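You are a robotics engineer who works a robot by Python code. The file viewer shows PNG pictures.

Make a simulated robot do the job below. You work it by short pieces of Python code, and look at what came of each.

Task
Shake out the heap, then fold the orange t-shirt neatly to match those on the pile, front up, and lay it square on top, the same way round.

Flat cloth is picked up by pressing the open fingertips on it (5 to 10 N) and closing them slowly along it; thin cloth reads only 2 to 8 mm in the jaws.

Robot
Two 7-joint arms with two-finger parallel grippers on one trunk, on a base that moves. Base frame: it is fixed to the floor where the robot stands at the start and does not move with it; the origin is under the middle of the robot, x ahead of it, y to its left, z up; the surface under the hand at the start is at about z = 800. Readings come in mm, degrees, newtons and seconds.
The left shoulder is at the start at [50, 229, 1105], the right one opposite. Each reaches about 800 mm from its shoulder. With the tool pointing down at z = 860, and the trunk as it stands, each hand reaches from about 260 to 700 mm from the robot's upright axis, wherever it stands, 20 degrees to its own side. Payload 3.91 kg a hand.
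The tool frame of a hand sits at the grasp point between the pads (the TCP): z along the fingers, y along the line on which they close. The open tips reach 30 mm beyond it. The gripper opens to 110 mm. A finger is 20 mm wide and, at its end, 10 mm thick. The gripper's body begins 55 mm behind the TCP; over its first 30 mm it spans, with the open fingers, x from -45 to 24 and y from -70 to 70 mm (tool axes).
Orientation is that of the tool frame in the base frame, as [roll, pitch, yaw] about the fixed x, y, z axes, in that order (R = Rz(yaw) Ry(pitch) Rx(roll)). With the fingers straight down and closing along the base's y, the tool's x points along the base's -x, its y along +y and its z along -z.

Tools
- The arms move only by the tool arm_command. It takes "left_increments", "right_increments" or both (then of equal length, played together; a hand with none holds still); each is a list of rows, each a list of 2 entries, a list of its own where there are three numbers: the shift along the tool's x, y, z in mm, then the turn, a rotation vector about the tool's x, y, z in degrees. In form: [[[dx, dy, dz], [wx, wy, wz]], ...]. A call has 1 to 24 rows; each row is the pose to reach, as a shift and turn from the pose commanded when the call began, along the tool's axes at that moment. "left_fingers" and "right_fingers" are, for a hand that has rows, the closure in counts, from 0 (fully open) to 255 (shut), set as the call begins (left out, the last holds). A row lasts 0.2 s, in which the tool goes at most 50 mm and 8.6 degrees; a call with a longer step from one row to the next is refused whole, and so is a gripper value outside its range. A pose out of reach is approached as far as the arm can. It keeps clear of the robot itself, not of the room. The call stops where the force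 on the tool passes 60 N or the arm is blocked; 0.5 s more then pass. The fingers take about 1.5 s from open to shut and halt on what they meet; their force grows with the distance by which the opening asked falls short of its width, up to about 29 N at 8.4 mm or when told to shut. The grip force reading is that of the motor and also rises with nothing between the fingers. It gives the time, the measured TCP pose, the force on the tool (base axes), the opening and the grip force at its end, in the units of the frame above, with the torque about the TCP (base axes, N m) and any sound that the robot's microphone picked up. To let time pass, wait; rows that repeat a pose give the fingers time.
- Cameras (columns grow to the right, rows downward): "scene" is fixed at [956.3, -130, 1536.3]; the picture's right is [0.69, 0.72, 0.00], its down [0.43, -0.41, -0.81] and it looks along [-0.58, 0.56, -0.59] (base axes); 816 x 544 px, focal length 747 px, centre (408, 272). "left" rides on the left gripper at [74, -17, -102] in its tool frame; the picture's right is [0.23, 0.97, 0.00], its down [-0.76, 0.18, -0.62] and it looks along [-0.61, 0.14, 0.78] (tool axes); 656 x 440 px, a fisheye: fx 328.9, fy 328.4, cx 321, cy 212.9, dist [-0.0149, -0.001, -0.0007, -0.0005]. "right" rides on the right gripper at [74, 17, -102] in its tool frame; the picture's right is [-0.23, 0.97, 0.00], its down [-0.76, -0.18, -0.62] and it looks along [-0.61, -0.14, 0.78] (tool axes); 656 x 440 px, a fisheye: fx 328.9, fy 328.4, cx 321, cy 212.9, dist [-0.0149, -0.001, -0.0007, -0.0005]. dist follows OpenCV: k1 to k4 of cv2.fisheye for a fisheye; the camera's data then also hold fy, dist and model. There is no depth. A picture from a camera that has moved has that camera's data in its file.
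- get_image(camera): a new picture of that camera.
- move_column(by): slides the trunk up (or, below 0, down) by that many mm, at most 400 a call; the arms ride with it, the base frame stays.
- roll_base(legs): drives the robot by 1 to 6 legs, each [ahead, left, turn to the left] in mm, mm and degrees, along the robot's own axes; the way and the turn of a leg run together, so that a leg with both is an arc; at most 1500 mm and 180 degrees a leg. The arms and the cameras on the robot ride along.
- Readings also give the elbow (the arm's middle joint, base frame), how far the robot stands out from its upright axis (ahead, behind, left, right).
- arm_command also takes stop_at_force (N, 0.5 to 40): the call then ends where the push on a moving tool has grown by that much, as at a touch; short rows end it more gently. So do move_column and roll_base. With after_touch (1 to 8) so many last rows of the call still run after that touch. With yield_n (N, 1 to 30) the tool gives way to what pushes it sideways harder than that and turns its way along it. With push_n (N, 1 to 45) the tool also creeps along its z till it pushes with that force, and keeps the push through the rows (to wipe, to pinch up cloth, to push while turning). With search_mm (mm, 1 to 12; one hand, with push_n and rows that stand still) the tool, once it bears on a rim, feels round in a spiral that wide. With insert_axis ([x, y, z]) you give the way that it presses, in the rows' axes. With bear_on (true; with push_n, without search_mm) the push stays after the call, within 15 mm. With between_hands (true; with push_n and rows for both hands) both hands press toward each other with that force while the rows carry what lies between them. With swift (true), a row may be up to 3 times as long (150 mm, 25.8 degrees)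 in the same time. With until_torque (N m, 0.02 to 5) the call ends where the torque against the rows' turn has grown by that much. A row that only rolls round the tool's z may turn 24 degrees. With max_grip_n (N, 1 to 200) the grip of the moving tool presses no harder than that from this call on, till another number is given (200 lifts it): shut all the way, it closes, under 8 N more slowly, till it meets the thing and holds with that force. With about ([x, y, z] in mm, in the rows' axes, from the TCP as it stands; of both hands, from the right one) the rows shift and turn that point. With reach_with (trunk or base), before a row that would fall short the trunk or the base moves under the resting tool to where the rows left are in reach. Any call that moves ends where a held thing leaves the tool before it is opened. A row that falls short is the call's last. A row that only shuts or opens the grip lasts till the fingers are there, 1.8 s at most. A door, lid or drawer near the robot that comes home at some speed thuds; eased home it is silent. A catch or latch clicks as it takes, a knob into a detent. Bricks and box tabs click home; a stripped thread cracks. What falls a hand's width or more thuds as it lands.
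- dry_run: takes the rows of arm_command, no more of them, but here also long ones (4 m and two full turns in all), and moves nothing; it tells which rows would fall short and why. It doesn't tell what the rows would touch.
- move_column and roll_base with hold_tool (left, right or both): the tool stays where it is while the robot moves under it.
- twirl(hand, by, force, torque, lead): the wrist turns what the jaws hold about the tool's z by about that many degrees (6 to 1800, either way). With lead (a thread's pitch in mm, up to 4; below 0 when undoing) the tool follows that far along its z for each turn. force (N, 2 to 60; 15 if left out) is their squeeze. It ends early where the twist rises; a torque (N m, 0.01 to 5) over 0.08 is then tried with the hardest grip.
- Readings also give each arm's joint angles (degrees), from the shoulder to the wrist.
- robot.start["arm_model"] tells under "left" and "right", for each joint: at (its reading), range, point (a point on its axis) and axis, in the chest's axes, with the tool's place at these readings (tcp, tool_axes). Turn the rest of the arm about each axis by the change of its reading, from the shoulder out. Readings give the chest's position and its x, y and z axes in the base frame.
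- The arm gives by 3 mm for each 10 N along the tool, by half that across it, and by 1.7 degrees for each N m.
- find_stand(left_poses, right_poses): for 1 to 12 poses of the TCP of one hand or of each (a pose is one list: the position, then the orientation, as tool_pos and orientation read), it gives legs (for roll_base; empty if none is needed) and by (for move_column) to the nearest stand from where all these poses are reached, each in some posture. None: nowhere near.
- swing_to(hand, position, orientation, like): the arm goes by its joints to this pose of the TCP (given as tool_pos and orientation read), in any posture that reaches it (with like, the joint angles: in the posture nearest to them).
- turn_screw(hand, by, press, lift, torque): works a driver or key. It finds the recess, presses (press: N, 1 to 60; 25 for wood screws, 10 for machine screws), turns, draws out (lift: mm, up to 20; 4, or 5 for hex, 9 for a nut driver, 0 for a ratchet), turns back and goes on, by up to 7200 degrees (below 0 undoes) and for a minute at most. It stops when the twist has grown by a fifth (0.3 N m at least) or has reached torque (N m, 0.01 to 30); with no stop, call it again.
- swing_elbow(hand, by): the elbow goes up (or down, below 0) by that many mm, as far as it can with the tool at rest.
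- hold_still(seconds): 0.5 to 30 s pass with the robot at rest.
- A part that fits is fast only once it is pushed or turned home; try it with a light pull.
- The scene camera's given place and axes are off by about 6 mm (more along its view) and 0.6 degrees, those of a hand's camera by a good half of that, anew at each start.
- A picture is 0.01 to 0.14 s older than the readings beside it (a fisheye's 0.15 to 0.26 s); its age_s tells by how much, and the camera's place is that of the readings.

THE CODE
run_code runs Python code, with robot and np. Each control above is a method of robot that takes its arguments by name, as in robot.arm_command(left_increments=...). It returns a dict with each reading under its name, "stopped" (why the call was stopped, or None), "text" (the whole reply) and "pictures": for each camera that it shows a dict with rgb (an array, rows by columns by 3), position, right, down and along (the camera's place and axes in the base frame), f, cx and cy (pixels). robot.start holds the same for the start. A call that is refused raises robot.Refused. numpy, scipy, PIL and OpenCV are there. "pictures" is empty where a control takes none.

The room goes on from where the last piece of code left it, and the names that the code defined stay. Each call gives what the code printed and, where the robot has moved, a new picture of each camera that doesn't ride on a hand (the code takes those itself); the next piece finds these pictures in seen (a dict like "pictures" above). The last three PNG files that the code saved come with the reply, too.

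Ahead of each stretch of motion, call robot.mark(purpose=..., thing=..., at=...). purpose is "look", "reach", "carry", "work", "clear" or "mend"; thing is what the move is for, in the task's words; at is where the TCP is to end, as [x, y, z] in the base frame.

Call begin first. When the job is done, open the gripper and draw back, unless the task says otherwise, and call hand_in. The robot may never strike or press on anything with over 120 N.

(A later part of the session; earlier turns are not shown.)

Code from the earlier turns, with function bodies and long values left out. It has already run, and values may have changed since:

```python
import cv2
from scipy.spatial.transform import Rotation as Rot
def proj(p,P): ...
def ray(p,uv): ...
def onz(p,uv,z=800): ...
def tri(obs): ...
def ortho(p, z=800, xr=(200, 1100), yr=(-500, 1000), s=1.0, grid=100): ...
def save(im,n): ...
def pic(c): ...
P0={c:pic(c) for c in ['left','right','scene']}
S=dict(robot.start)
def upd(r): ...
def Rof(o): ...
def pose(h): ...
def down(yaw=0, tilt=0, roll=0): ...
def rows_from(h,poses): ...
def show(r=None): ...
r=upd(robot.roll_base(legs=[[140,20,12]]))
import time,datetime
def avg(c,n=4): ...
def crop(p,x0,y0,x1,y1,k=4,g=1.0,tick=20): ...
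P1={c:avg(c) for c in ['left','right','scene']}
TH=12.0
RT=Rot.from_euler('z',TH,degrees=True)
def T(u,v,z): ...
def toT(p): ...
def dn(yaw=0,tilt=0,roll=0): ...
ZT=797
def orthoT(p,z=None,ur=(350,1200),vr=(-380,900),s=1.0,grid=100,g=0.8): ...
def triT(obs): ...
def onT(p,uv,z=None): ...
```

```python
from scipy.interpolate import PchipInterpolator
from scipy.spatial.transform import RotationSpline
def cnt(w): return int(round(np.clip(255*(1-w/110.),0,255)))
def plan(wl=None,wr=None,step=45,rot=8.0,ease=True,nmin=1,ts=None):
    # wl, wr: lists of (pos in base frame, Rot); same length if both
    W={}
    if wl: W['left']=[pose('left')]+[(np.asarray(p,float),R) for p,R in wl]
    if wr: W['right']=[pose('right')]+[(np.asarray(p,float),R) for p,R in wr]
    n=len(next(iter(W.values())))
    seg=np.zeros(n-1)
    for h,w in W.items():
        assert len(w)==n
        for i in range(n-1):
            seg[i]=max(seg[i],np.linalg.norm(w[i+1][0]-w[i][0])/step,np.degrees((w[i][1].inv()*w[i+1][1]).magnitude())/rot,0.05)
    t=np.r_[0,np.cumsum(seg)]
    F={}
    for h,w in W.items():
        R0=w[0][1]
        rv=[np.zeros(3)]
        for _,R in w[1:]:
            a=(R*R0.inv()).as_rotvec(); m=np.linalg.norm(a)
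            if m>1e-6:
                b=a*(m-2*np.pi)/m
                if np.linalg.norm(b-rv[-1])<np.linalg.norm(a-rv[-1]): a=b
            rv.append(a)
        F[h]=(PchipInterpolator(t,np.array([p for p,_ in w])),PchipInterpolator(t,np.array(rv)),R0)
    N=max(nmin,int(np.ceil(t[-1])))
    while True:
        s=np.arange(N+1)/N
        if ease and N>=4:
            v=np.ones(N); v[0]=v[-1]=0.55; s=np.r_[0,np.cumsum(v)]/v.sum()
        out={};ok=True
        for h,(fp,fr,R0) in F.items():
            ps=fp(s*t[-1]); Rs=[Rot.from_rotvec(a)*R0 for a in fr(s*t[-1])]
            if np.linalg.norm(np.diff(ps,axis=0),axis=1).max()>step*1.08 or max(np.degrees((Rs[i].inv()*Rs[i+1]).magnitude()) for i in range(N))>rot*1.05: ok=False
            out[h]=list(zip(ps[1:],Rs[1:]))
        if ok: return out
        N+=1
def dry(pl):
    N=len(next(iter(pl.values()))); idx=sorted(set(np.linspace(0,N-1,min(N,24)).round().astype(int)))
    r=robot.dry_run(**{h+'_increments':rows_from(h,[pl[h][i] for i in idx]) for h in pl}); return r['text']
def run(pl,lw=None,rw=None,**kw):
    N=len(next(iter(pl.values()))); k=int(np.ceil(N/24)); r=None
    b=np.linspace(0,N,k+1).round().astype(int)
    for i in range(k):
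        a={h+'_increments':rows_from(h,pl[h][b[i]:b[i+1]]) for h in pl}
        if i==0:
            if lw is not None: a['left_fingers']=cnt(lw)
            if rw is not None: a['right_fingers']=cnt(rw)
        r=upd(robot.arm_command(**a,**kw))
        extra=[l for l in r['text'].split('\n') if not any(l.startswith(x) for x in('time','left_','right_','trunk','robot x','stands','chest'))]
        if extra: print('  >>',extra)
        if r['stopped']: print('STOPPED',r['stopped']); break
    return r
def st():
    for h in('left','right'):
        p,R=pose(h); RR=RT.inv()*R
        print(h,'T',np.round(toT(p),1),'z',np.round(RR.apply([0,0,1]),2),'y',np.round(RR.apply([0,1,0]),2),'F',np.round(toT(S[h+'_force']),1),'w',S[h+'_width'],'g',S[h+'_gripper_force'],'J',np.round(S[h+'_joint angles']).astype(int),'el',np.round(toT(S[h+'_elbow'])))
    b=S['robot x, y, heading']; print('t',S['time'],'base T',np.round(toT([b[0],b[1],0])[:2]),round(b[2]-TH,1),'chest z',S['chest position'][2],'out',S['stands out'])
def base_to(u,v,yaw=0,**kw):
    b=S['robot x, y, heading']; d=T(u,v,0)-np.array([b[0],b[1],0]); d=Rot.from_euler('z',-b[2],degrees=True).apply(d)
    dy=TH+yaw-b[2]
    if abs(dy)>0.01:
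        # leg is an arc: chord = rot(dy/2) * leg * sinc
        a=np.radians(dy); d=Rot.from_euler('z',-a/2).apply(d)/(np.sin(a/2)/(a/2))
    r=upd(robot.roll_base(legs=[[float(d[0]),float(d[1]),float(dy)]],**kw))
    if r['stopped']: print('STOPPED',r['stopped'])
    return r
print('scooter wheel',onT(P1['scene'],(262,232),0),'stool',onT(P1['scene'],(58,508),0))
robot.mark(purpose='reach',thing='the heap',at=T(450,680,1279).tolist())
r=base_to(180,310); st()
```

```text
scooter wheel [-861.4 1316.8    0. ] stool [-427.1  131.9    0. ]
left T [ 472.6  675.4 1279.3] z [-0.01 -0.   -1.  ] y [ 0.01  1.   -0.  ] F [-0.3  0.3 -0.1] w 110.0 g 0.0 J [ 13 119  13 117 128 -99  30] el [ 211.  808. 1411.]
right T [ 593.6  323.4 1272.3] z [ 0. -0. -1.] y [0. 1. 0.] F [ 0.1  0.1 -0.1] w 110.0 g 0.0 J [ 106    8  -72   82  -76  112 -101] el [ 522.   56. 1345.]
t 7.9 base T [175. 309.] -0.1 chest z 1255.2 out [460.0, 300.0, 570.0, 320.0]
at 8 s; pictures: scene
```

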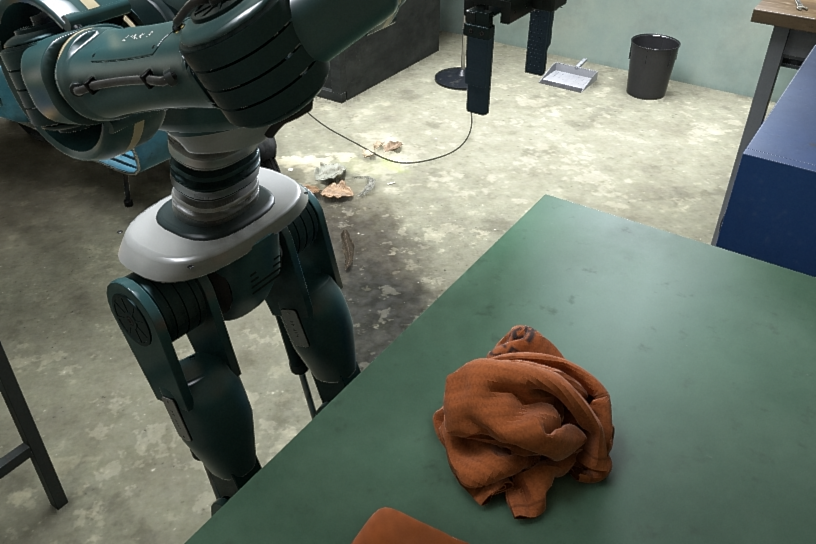

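```python
P2={c:avg(c) for c in ['left','right','scene']}
save(orthoT(P2['right'],z=820,ur=(520,850),vr=(120,500),s=2.4,grid=50),'b.png')
save(orthoT(P2['left'],z=820,ur=(520,850),vr=(120,500),s=2.4,grid=50),'c.png')
save(crop(P2['right'],200,10,400,180,5,0.8),'a.png')
for yaw,tilt,roll in [(-90,0,0),(-90,0,25),(-70,0,25),(-60,10,25)]:
    print(yaw,tilt,roll,dry(plan(wl=[(T(762,300,830),dn(yaw,tilt,roll))])))
for yaw,tilt,roll in [(90,0,0),(90,0,-25),(70,0,-25)]:
    print(yaw,tilt,roll,dry(plan(wr=[(T(762,300,830),dn(yaw,tilt,roll))])))
```

```text
-90 0 0 left hand would fall short: row 9, 10, 11, 12, 13, 14, 15 (row 9: joint 1, 2 at its end (1 is at the shoulder); short by 40.0 mm and 5.0 degrees; the last pose is in reach with the trunk moved by -100.0 mm; with reach_with the robot looks for a place from which the rows are in reach)
-90 0 25 left hand would fall short: row 9, 10, 11, 12, 13, 14, 15 (row 9: joint 1, 2 at its end (1 is at the shoulder); short by 36.0 mm and 5.0 degrees; another posture of the arm reaches the last pose; with reach_with the robot looks for a place from which the rows are in reach)
-70 0 25 left hand would fall short: row 9, 10, 11, 12, 13, 14, 15 (row 9: joint 1, 2 at its end (1 is at the shoulder); short by 48.0 mm and 5.0 degrees; another posture of the arm reaches the last pose; with reach_with the robot looks for a place from which the rows are in reach)
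-60 10 25 left hand would fall short: row 9, 10, 11, 12, 13, 14, 15 (row 9: joint 1, 2 at its end (1 is at the shoulder); short by 36.0 mm and 4.0 degrees; another posture of the arm reaches the last pose; with reach_with the robot looks for a place from which the rows are in reach)
90 0 0 right hand would fall short: row 8, 9, 10, 11, 12 (row 8: joint 7 at its end (1 is at the shoulder); short by 37.0 mm and 7.0 degrees; the last pose is in reach with the trunk moved by -50.0 mm; with reach_with the robot looks for a place from which the rows are in reach)
90 0 -25 right hand would fall short: row 10, 11, 12 (row 10: joint 7 at its end (1 is at the shoulder); short by 20.0 mm and 4.0 degrees; another posture of the arm reaches the last pose; with reach_with the robot looks for a place from which the rows are in reach)
70 0 -25 right hand would fall short: row 11 (row 11: joint 7 at its end (1 is at the shoulder); short by 22.0 mm and 3.0 degrees; another posture of the arm reaches the last pose; with reach_with the robot looks for a place from which the rows are in reach)
at 8 s; pictures: scene, b.png, c.png, a.png
```

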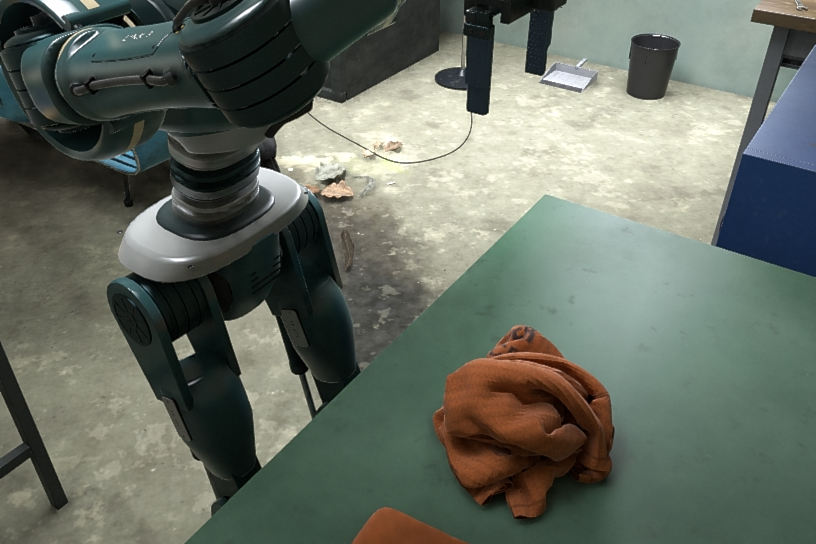

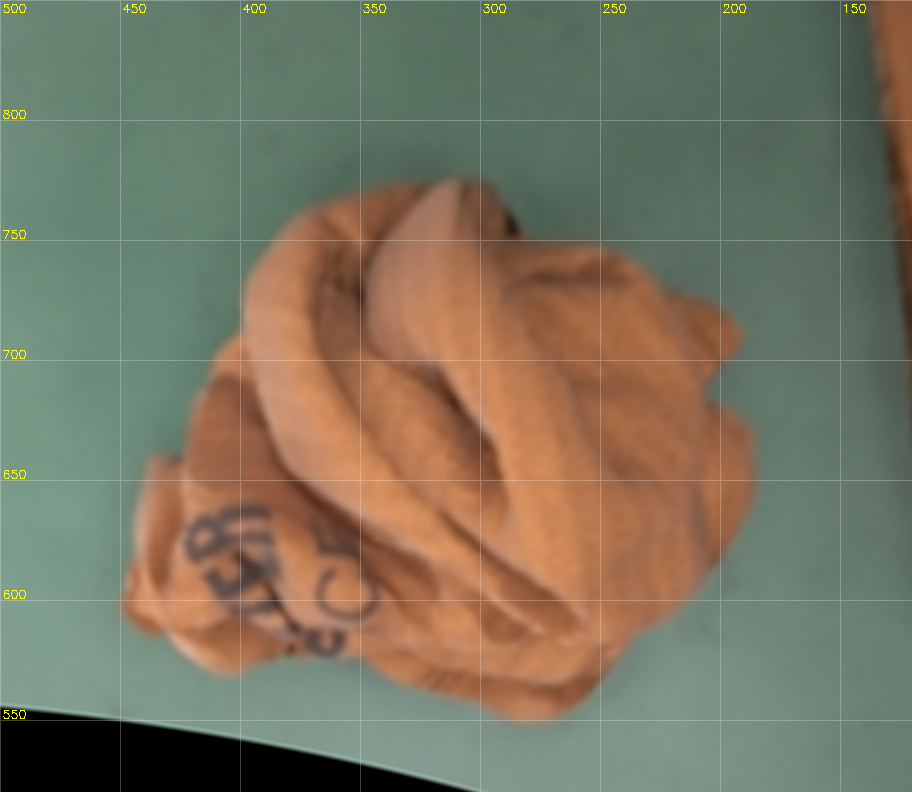

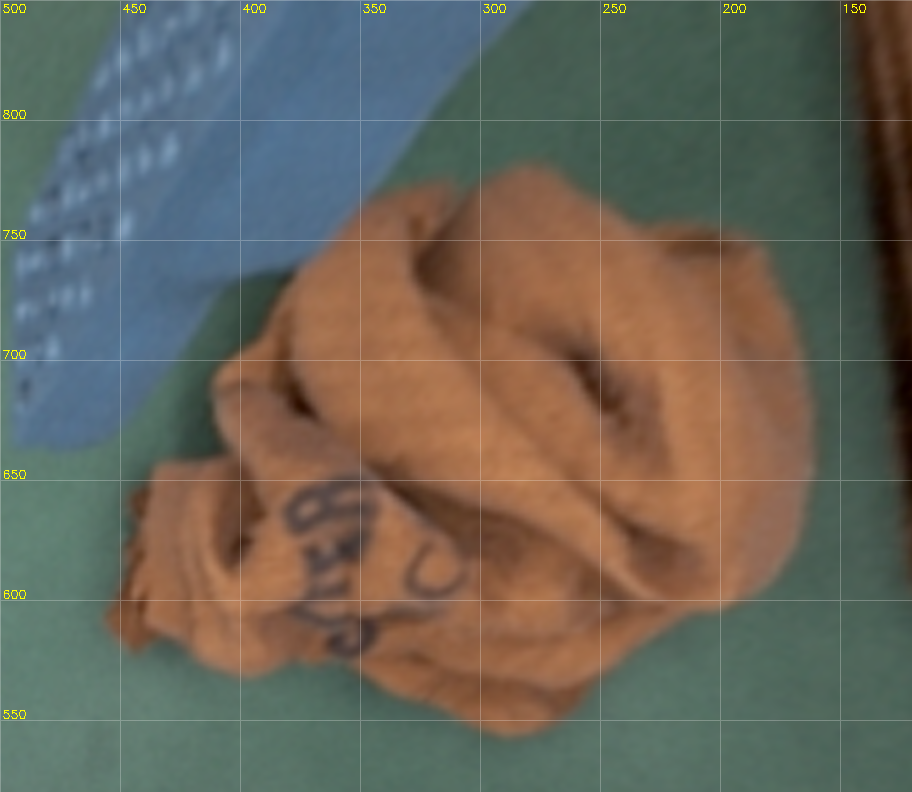

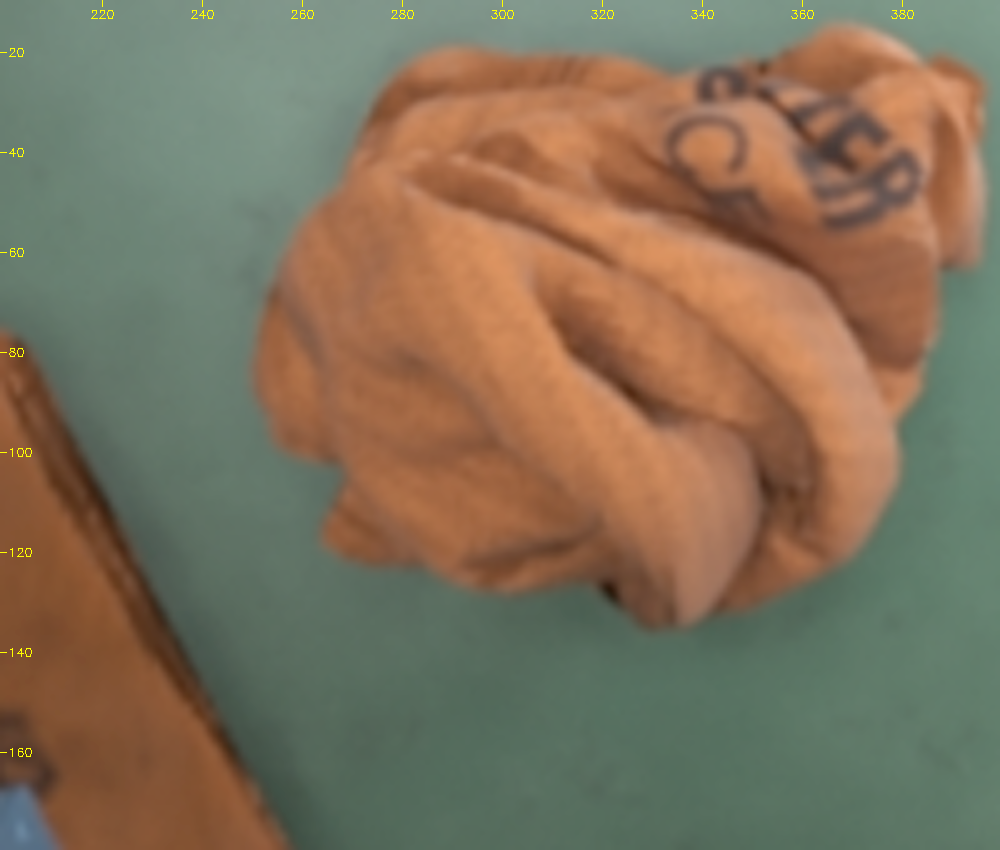

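```python
P2['left']=avg('left',12)
c=proj(P2['left'],T(610,430,830)); print(c)
x,y=c.astype(int)
save(crop(P2['left'],x-70,y-50,x+40,y+60,8,0.7,10),'a.png')
c=proj(P1['left'],T(610,430,830)); x,y=c.astype(int)
save(crop(P1['left'],x-70,y-50,x+40,y+60,8,0.7,10),'b.png')
c=proj(P0['left'],T(610,430,830)); x,y=c.astype(int)
save(crop(P0['left'],x-70,y-50,x+40,y+60,8,0.7,10),'c.png')
```

```text
[172.95796119  93.22898689]
at 8 s; pictures: a.png, b.png, c.png
```

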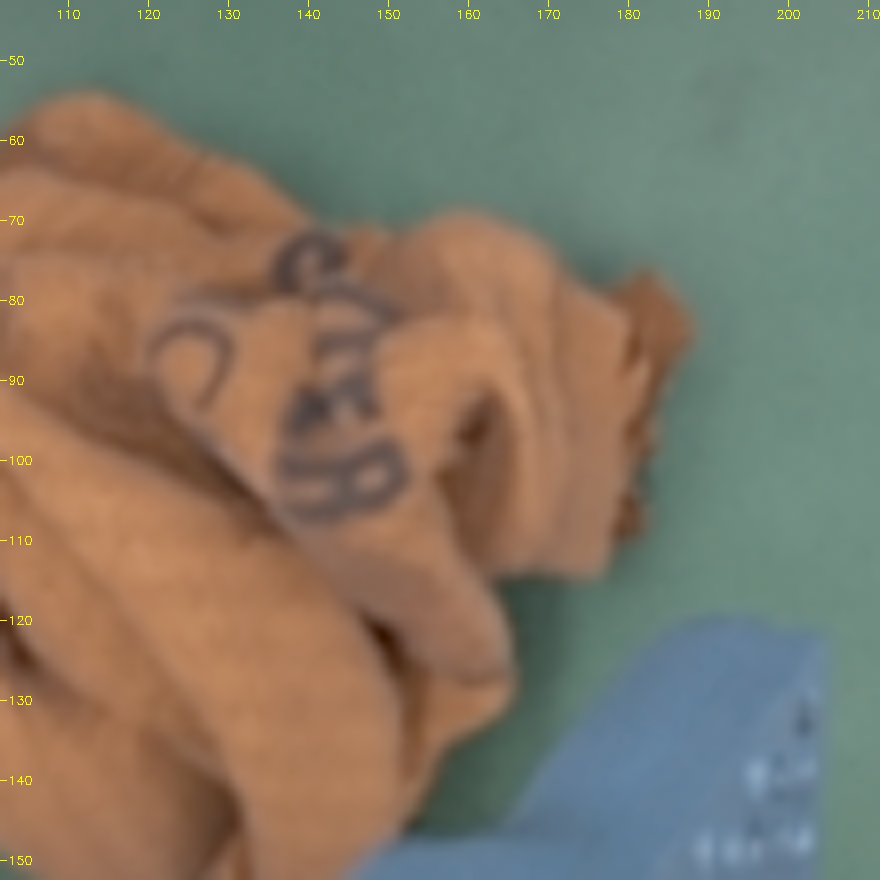

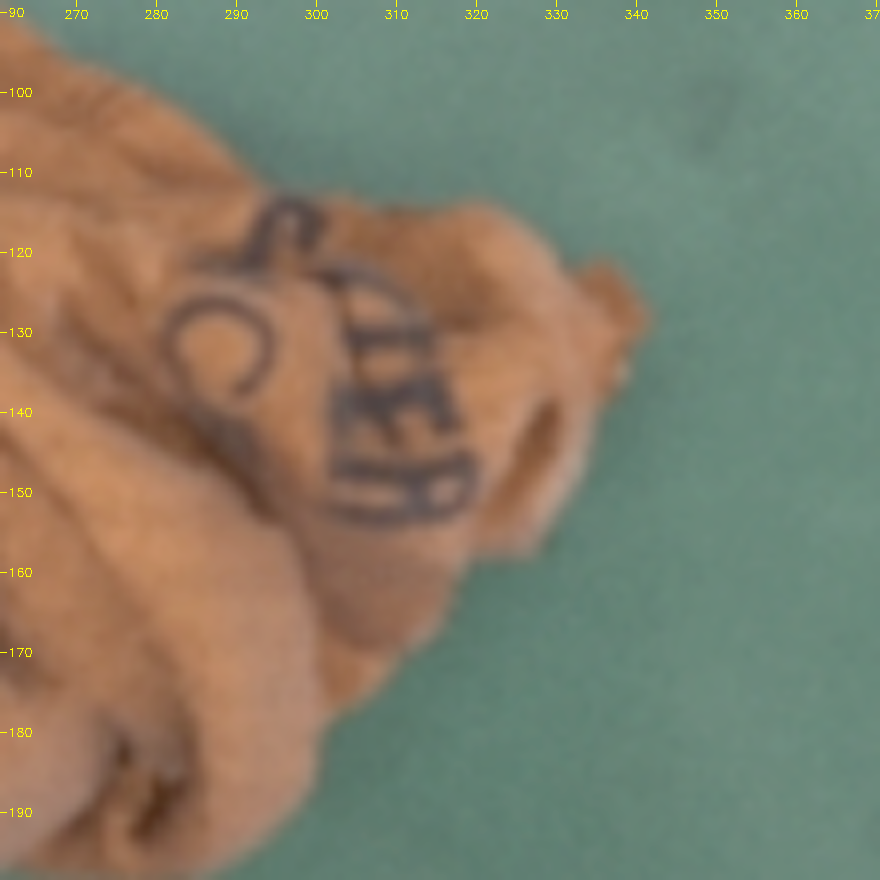

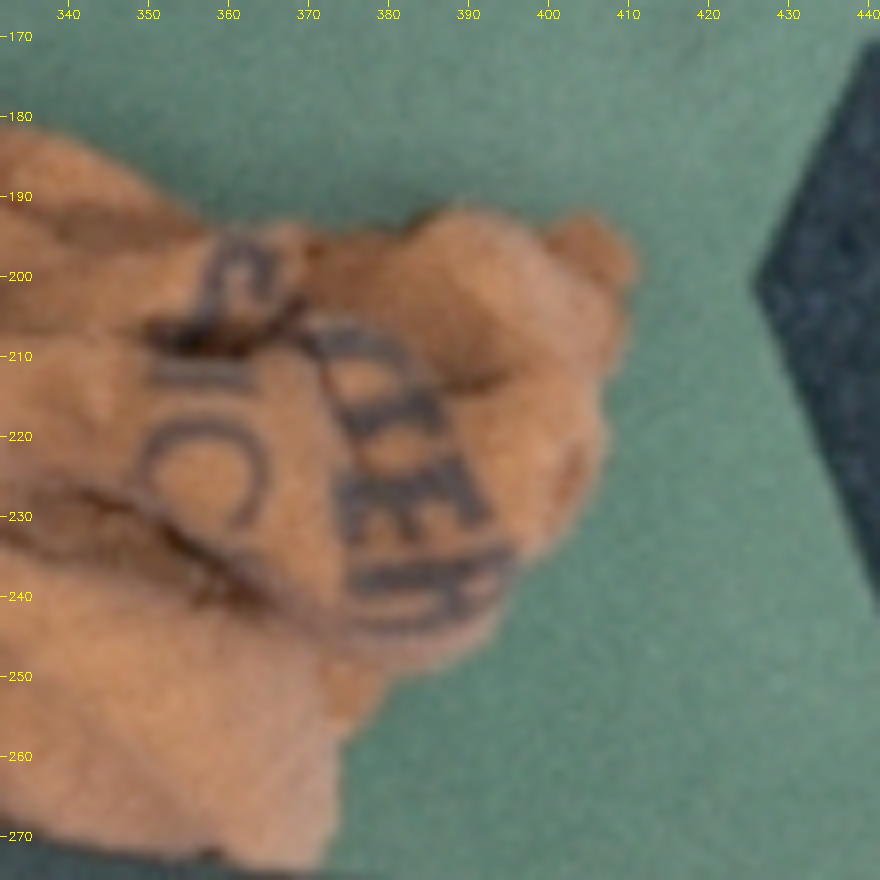

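```python
print('hole',triT([(P2['left'],(160,96)),(P1['left'],(328,143)),(P0['left'],(402,224))]))
print('corner',triT([(P2['left'],(176,114)),(P1['left'],(328,157)),(P2['right'],(394,62))]))
print('low tip',triT([(P2['left'],(188,84)),(P1['left'],(342,128)),(P0['left'],(411,199))]))
print('C',triT([(P2['left'],(125,87)),(P1['left'],(288,133)),(P0['left'],(357,224)),(P2['right'],(341,39))]))
print('R',triT([(P2['left'],(149,102)),(P1['left'],(316,150)),(P2['right'],(380,47))]))
print('ridge',triT([(P2['left'],(162,84)),(P1['left'],(329,132)),(P2['right'],(382,25))]))
print('spot',triT([(P2['left'],(193,57)),(P1['left'],(349,103))]))
print('rib',onT(P2['left'],(170,97),830),onT(P2['left'],(170,97),840))
for yaw,tilt,roll in [(0,0,0),(0,10,0),(-10,10,-10)]:
    print(yaw,tilt,roll,dry(plan(wl=[(T(620,440,900),dn(yaw,tilt,roll)),(T(620,440,835),dn(yaw,tilt,roll))])))
```

```text
hole (array([602.6, 420.2, 862.6]), array([1.8, 0.3, 2. ]))
corner (array([656.7, 434.2, 817.8]), array([0.7, 1.5, 1.8]))
low tip (array([597.4, 448.2, 799.1]), array([1. , 1.1, 0.2]))
C (array([592.7, 351. , 872.7]), array([1.3, 1.2, 0.9, 2.5]))
R (array([614.1, 404.5, 878.9]), array([1. , 1.7, 3. ]))
ridge (array([585.2, 419.3, 856.7]), array([0.4, 0.7, 1.2]))
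spot (array([547.2, 449.5, 786.4]), array([0.4, 0.4]))
rib [618.2 424.1 830. ] [614.2 428.4 840. ]
0 0 0 left hand would fall short: row 10, 11, 12, 13, 14, 15 (row 10: joint 1, 2 at its end (1 is at the shoulder); short by 28.0 mm and 0.0 degrees; another posture of the arm reaches the last pose; with reach_with the robot looks for a place from which the rows are in reach)
0 10 0 left hand would fall short: row 10, 11, 12, 13, 14, 15 (row 10: joint 1, 2 at its end (1 is at the shoulder); short by 13.0 mm and 0.0 degrees; another posture of the arm reaches the last pose; with reach_with the robot looks for a place from which the rows are in reach)
-10 10 -10 left hand would fall short: row 11, 12, 13, 14, 15 (row 11: joint 1, 2 at its end (1 is at the shoulder); short by 18.0 mm and 0.0 degrees; another posture of the arm reaches the last pose; with reach_with the robot looks for a place from which the rows are in reach)
at 8 s; pictures: scene
```

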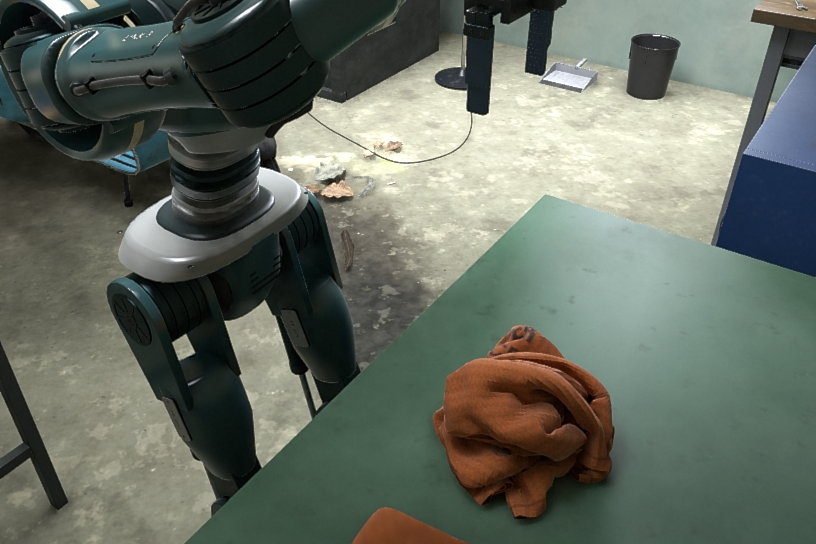

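```python
from scipy.optimize import least_squares
AM=robot.start['arm_model']
def fk(h,q):
    m=AM[h]; R=np.eye(3); t=np.zeros(3); pts=[]
    for i in range(7):
        a=np.array(m['axis'][i]); a=a/np.linalg.norm(a); p=np.array(m['point'][i])
        pts.append(R@p+t)
        th=np.radians(q[i]-m['at'][i]); K=np.array([[0,-a[2],a[1]],[a[2],0,-a[0]],[-a[1],a[0],0]])
        Ri=np.eye(3)+np.sin(th)*K+(1-np.cos(th))*K@K
        t=t+R@(p-Ri@p); R=R@Ri
    return R@np.array(m['tcp'])+t, R@np.array(m['tool_axes']).T, pts
def chest(bu=None,bv=None,cz=None,yaw=0):
    if bu is None: return np.array(S['chest position']),np.array(S['chest axes']).T
    return T(bu,bv,cz),Rot.from_euler('z',TH+yaw,degrees=True).as_matrix()
def ik(h,p,R,q0,ch=None,w=0.02):
    c,C=ch or chest(); pc=C.T@(np.asarray(p)-c); Rc=C.T@R.as_matrix(); rg=np.array(AM[h]['range'])
    q0=np.clip(np.array(q0,float),rg[:,0]+1,rg[:,1]-1); mid=rg.mean(1); half=(rg[:,1]-rg[:,0])/2
    def f(q):
        a,B,_=fk(h,q)
        return np.r_[a-pc,Rot.from_matrix(B@Rc.T).as_rotvec(degrees=True)*4,w*(q-q0),1.5*((q-mid)/half)**6]
    s=least_squares(f,q0,bounds=(rg[:,0],rg[:,1]),max_nfev=60)
    return s.x,np.linalg.norm(s.fun[:6]),C@fk(h,s.x)[2][3]+c
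for h in('left','right'):
    a,B,_=fk(h,S[h+'_joint angles']); c,C=chest(); print(C@a+c,S[h+'_tool_pos'])
rng=np.random.default_rng(0)
for h,vv in(('left',440),('right',180)):
    sols=[]
    for i in range(25):
        rg=np.array(AM[h]['range']); q,e,el=ik(h,T(620,vv,900),dn(0,5),rng.uniform(rg[:,0],rg[:,1]),w=0.002)
        if e<2: sols.append((np.round(q).astype(int).tolist(),np.round(toT(el)).tolist()))
    for s in sorted(sols): print(h,s)
```

```text
[ 321.32565199  758.97635022 1279.14894462] [321.8, 758.9, 1279.3]
[ 513.37327066  439.60866503 1271.97599455] [513.4, 439.8, 1272.3]
left ([42, 29, -58, 100, 46, -96, 55], [421.0, 677.0, 1055.0])
left ([52, 33, -72, 100, 54, -89, 61], [444.0, 695.0, 1095.0])
left ([56, 34, -77, 100, 57, -86, 63], [451.0, 698.0, 1109.0])
left ([59, 35, -80, 100, 59, -84, 64], [456.0, 700.0, 1120.0])
left ([65, 35, -89, 100, 63, -79, 67], [468.0, 702.0, 1145.0])
left ([67, 35, -91, 100, 64, -77, 68], [471.0, 702.0, 1152.0])
left ([68, 35, -92, 100, 65, -77, 68], [472.0, 702.0, 1156.0])
left ([73, 35, -99, 100, -112, 73, -110], [480.0, 701.0, 1175.0])
left ([73, 35, -99, 100, -112, 73, -110], [481.0, 701.0, 1175.0])
left ([73, 35, -98, 100, -113, 73, -110], [480.0, 701.0, 1173.0])
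left ([83, 32, -113, 100, 74, -64, 73], [496.0, 690.0, 1217.0])
right ([68, 35, -92, 100, 65, -77, 68], [470.0, -81.0, 1154.0])
right ([70, 35, -95, 100, 66, -75, 69], [474.0, -81.0, 1165.0])
right ([72, 35, -98, 100, -113, 73, -111], [477.0, -80.0, 1172.0])
right ([72, 35, -97, 100, 67, -74, 69], [477.0, -80.0, 1170.0])
right ([74, 35, -100, 100, -112, 72, -110], [481.0, -79.0, 1180.0])
right ([74, 35, -100, 100, 69, -72, 70], [481.0, -79.0, 1180.0])
right ([76, 34, -103, 100, -110, 70, -109], [484.0, -77.0, 1188.0])
right ([78, 34, -105, 100, 71, -69, 71], [486.0, -76.0, 1193.0])
right ([82, 33, -110, 100, 73, -65, 72], [492.0, -72.0, 1210.0])
at 8 s; pictures: none, as the robot has not moved
```

```python
QA=[70,38,-95,100,66,-76,69]
def swing(h,p,R,like=None):
    q,e,el=ik(h,p,R,like or QA)
    print('ik',np.round(q),round(e,1),np.round(toT(el)))
    r=upd(robot.swing_to(hand=h,position=[float(x) for x in p],orientation=[float(x) for x in R.as_euler('xyz',degrees=True)],like=[float(x) for x in q]))
    if r['stopped']: print('STOPPED',r['stopped'])
    return r
robot.mark(purpose='reach',thing='the t-shirt collar in the heap',at=T(615,436,855).tolist())
r=swing('left',T(605,440,980),dn(0,5)); st()
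P3={c:avg(c) for c in ['left']}
save(crop(P3['left'],130,0,520,300,2.5,0.8),'a.png')
save(orthoT(P3['left'],z=845,ur=(520,750),vr=(280,520),s=3.5,grid=20),'b.png')
```

```text
ik [ 78.  38. -92. 109.  74. -83.  72.] 0.0 [ 477.  717. 1203.]
left T [605.  439.9 979.8] z [ 0.09  0.   -1.  ] y [-0.  1.  0.] F [ 0.1 -0.   0.3] w 110.0 g 0.1 J [ 77  38 -90 109  73 -84  72] el [ 475.  717. 1196.]
right T [ 593.5  323.3 1272.4] z [ 0. -0. -1.] y [0. 1. 0.] F [-0.2 -0.2  0. ] w 110.0 g 0.0 J [ 106    8  -71   82  -76  112 -101] el [ 522.   56. 1344.]
t 11.4 base T [175. 309.] -0.1 chest z 1254.4 out [470.0, 300.0, 460.0, 320.0]
at 11 s; pictures: scene, a.png, b.png
```

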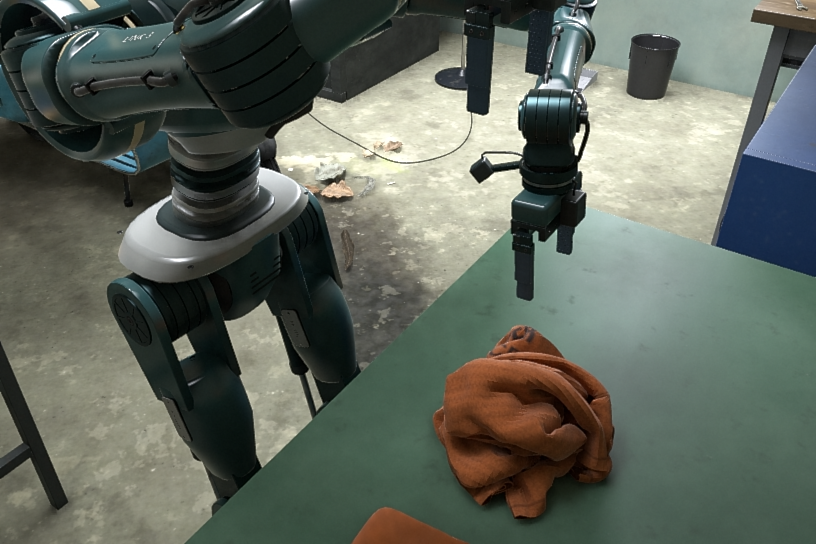

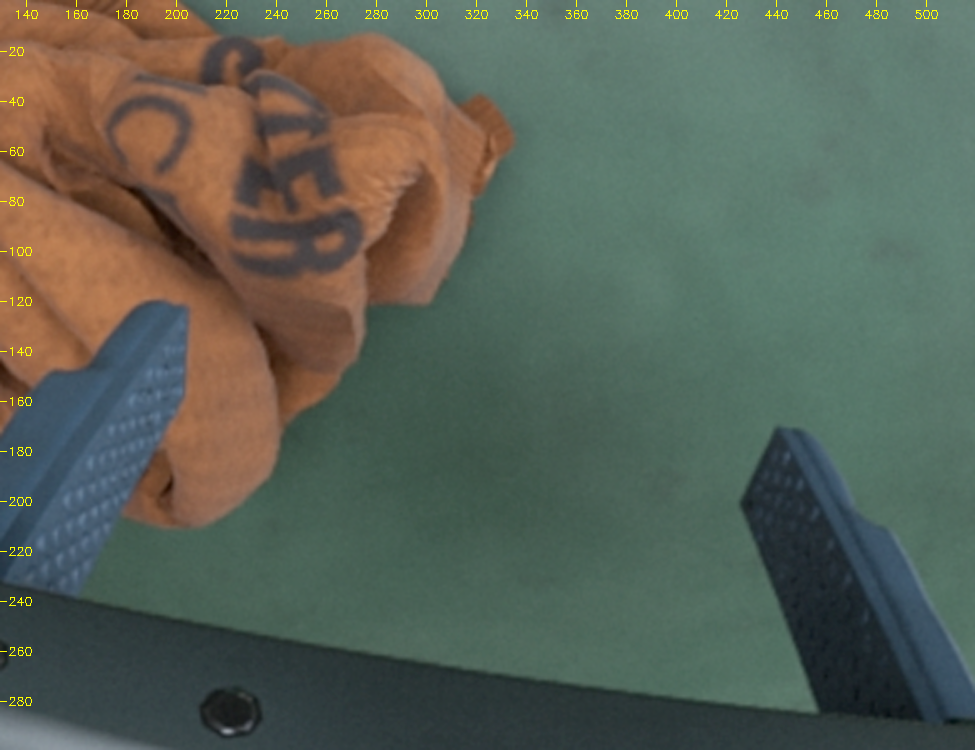

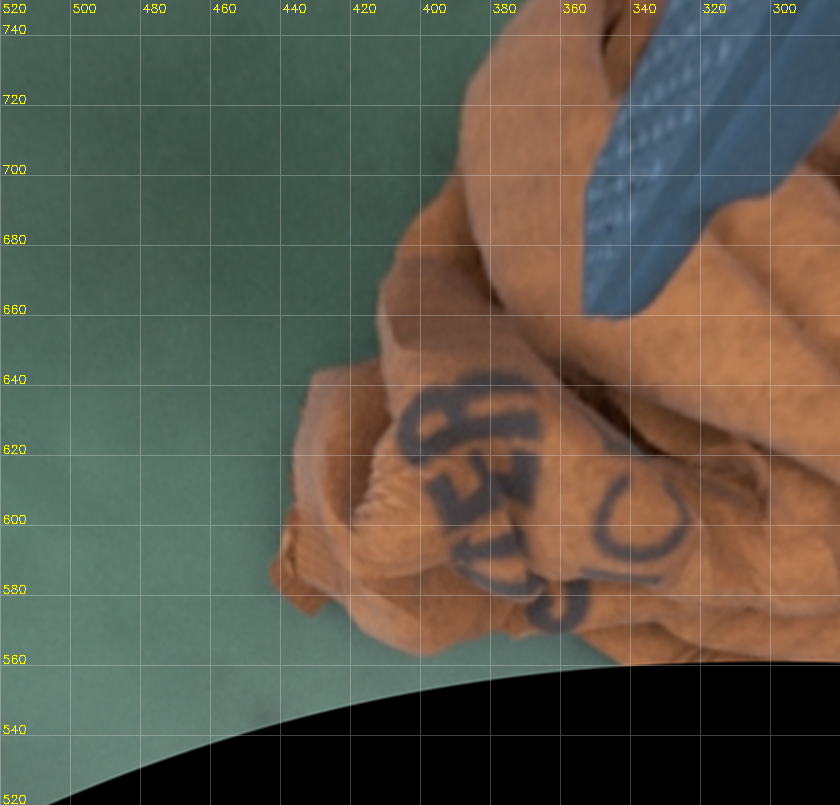

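```python
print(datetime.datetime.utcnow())
robot.mark(purpose='reach',thing='the t-shirt collar in the heap',at=T(618,434,846).tolist())
pl=plan(wl=[(T(614,435,915),dn(0,5)),(T(618,434,846),dn(0,5))],step=25)
print(dry(pl))
r=run(pl,lw=46); st()
p=pic('left'); save(p['rgb'],'a.png')
def grip(lw=None,rw=None,n=1,**kw):
    a={}
    z=[[[0,0,0],[0,0,0]]]*n
    if lw is not None: a['left_increments']=z; a['left_fingers']=cnt(lw)
    if rw is not None: a['right_increments']=z; a['right_fingers']=cnt(rw)
    r=upd(robot.arm_command(**a,**kw))
    if r['stopped']: print('STOPPED',r['stopped'])
    return r
r=grip(lw=0); st()
p=pic('left'); save(p['rgb'],'b.png')
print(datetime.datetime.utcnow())
```

```text
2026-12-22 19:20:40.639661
every row is in reach
  >> ["left joints allow a turn about the tool's z of: [250.0, -150.0]"]
left T [618.9 433.5 847.9] z [ 0.09 -0.01 -1.  ] y [ 0.    1.   -0.01] F [-1.   0.   5.6] w 46.1 g 0.0 J [ 64  32 -96  94  62 -70  68] el [ 472.  688. 1136.]
right T [ 593.   323.2 1272.4] z [ 0. -0. -1.] y [0. 1. 0.] F [-0.  -0.1  0.1] w 110.0 g 0.1 J [ 106    8  -71   82  -76  112 -101] el [ 522.   56. 1345.]
t 13.2 base T [175. 309.] -0.1 chest z 1255.1 out [490.0, 300.0, 440.0, 320.0]
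left T [618.4 433.2 847.5] z [ 0.09 -0.01 -1.  ] y [ 0.01  1.   -0.01] F [-0.2 -1.4  4.1] w 3.4 g 29.2 J [ 64  32 -96  94  61 -70  68] el [ 473.  688. 1135.]
right T [ 593.1  322.6 1272.3] z [ 0.  0. -1.] y [0. 1. 0.] F [ 0.1 -0.   0.1] w 110.0 g 0.1 J [ 106    8  -71   82  -76  112 -101] el [ 522.   56. 1345.]
t 14.1 base T [175. 309.] -0.1 chest z 1255.0 out [480.0, 300.0, 440.0, 320.0]
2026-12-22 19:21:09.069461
at 14 s; pictures: scene, a.png, b.png
```

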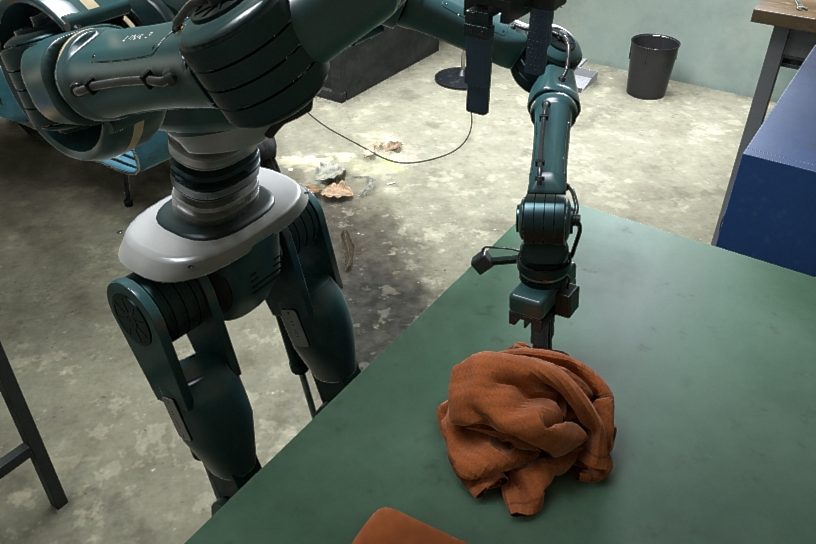

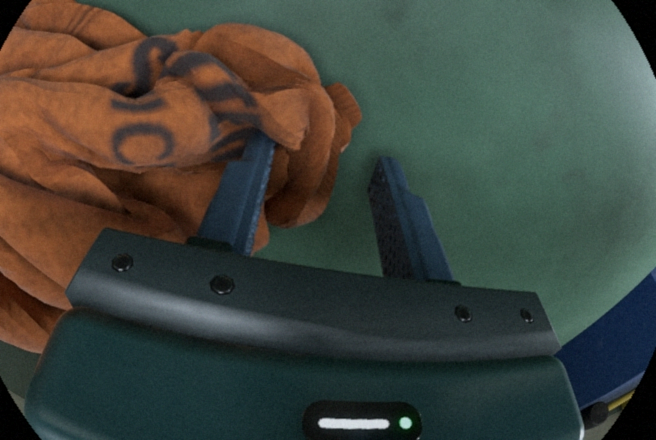

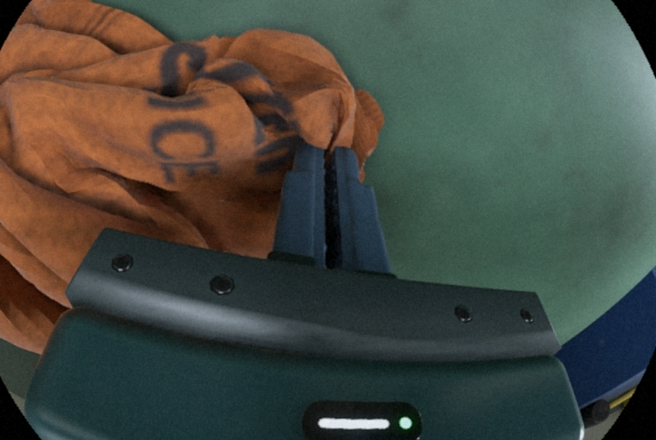

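```python
robot.mark(purpose='work',thing='shake out the heap',at=T(640,500,1530).tolist())
pl=plan(wl=[(T(618,450,1000),dn(0,8)),(T(625,480,1250),dn(0,35)),(T(640,500,1530),dn(0,70))],
        wr=[(T(570,240,1230),dn(0,5)),(T(520,130,1150),dn(20,15)),(T(480,60,1080),dn(40,30))])
t=dry(pl); print(t)
if 'every row' in t:
    r=run(pl); st()
    p=pic('right'); save(p['rgb'],'a.png')
    p=pic('left'); save(p['rgb'],'b.png')
```

```text
right hand would fall short: row 12, 13, 14, 15, 16 (row 12: joint 4 at its end (1 is at the shoulder); short by 8.0 mm and 2.0 degrees; the last pose is in reach with the trunk moved by -150.0 mm; with reach_with the robot looks for a place from which the rows are in reach)
at 14 s; pictures: scene
```

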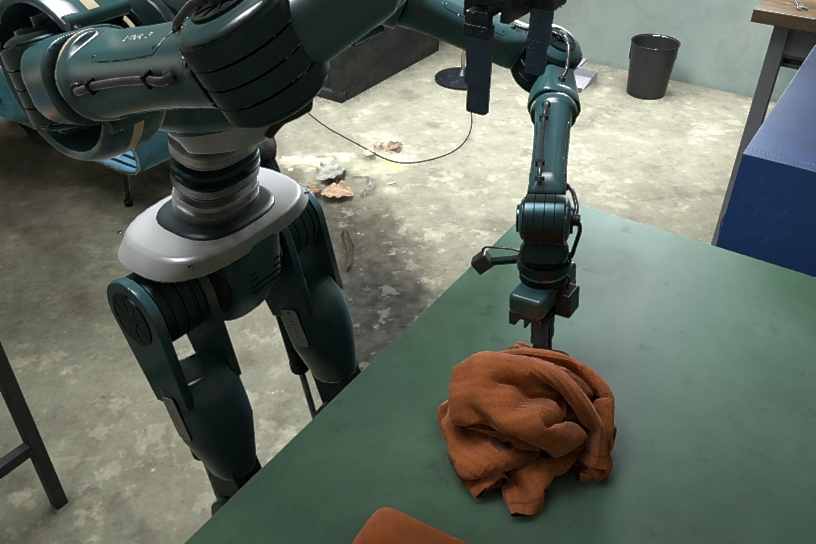

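```python
pl=plan(wl=[(T(618,450,1000),dn(0,8)),(T(625,480,1250),dn(0,35)),(T(640,500,1530),dn(0,70))],
        wr=[(T(585,240,1230),dn(0,5)),(T(575,150,1160),dn(20,15)),(T(570,90,1090),dn(45,35))])
t=dry(pl); print(t)
if 'every row' in t:
    r=run(pl); st()
    p=pic('right'); save(p['rgb'],'a.png')
    p=pic('left'); save(p['rgb'],'b.png')
```

```text
every row is in reach
  >> ["left joints allow a turn about the tool's z of: [230.0, -130.0]", "right joints allow a turn about the tool's z of: [340.0, 0.0]"]
left T [ 642.9  496.7 1529.4] z [ 0.94  0.   -0.35] y [-0.    1.    0.01] F [-0.  -0.1 -1.2] w 3.1 g 29.2 J [126  40 -65 101  66 -97  54] el [ 423.  726. 1407.]
right T [ 570.1   90.  1089.4] z [ 0.41  0.4  -0.82] y [-0.71  0.71 -0.  ] F [-0.1  0.2 -0.1] w 110.0 g 0.0 J [  84   79  -85  134  -99   56 -168] el [ 302. -219. 1247.]
t 18.2 base T [175. 309.] -0.1 chest z 1254.1 out [500.0, 300.0, 490.0, 590.0]
at 20 s; pictures: scene, a.png, b.png
```

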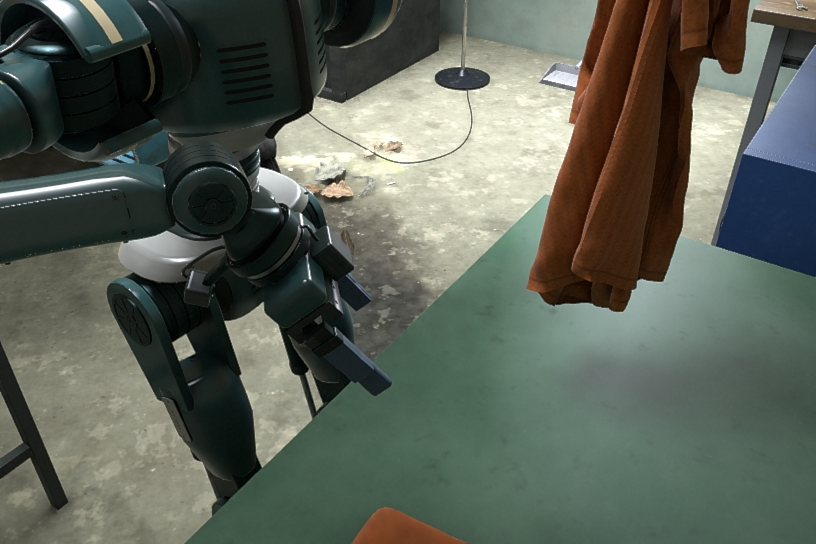

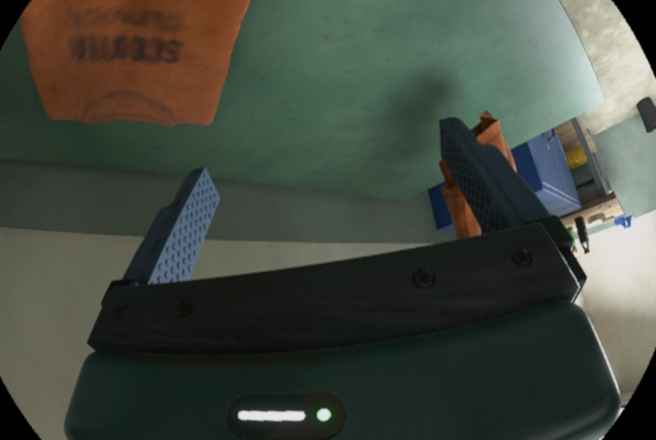

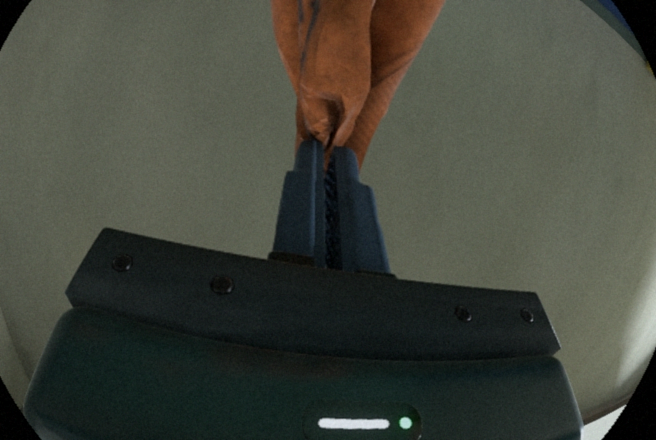

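```python
p=pic('scene'); PS=p
def onplane(p,uv,ax,val):
    w=toT(ray(p,uv)); o=toT(p['position']); return np.round(o+w*(val-o[ax])/w[ax])
for uv in [(528,288),(575,272),(620,310),(665,281),(740,70),(685,50),(571,120)]:
    print(uv,[onplane(p,uv,1,v) for v in(420,500,580)])
pl=plan(wl=[(T(635,700,1470),dn(0,65)),(T(630,770,1380),dn(0,55)),(T(625,560,1090),dn(0,25)),(T(620,330,880),dn(0,5)),(T(620,270,845),dn(0,5))])
print(len(pl['left']),dry(pl))
```

```text
(528, 288) [array([598., 420., 930.]), array([565., 500., 865.]), array([532., 580., 800.])]
(575, 272) [array([658., 420., 981.]), array([631., 500., 921.]), array([605., 580., 862.])]
(620, 310) [array([723., 420., 949.]), array([703., 500., 886.]), array([683., 580., 823.])]
(665, 281) [array([ 767.,  420., 1012.]), array([752., 500., 956.]), array([736., 580., 900.])]
(740, 70) [array([ 786.,  420., 1271.]), array([ 773.,  500., 1243.]), array([ 760.,  580., 1215.])]
(685, 50) [array([ 731.,  420., 1280.]), array([ 712.,  500., 1252.]), array([ 694.,  580., 1225.])]
(571, 120) [array([ 625.,  420., 1179.]), array([ 595.,  500., 1140.]), array([ 565.,  580., 1102.])]
26 every row is in reach
at 23 s; pictures: scene
```

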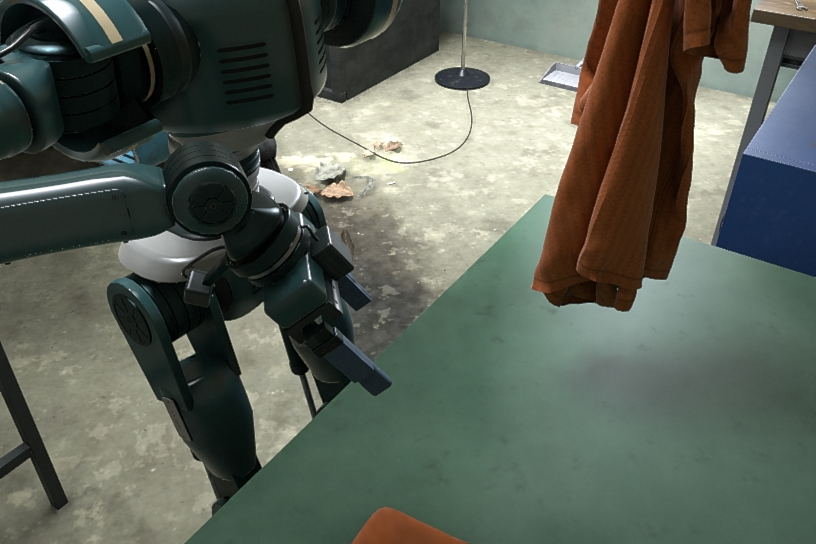

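```python
robot.mark(purpose='work',thing='lay the t-shirt out to get at its shoulders',at=T(610,285,850).tolist())
pl=plan(wl=[(T(625,720,1480),dn(0,65)),(T(615,790,1400),dn(0,55)),(T(612,580,1100),dn(0,25)),(T(610,360,900),dn(0,5)),(T(610,285,850),dn(0,5))],step=46)
print(len(pl['left']))
r=run(pl); st()
P4={c:avg(c) for c in ['left','right','scene']}
save(P4['left']['rgb'],'a.png'); save(P4['right']['rgb'],'b.png')
save(crop(P4['scene'],400,250,816,520,3,0.7),'c.png')
```

```text
26
  >> ["left joints allow a turn about the tool's z of: [200.0, -130.0]"]
  >> ["left joints allow a turn about the tool's z of: [250.0, -130.0]"]
left T [605.3 285.1 851.1] z [ 0.08 -0.   -1.  ] y [0.01 1.   0.  ] F [0.  0.2 0.4] w 3.1 g 28.9 J [ 62   8 -93  80  58 -78  76] el [ 499.  564. 1106.]
right T [ 570.3   90.4 1089.9] z [ 0.41  0.4  -0.82] y [-0.71  0.71 -0.  ] F [0.2 0.2 0.3] w 110.0 g 0.0 J [  84   79  -85  134  -99   56 -168] el [ 303. -219. 1248.]
t 29.7 base T [175. 309.] -0.1 chest z 1255.0 out [470.0, 300.0, 310.0, 590.0]
at 30 s; pictures: scene, a.png, b.png, c.png
```

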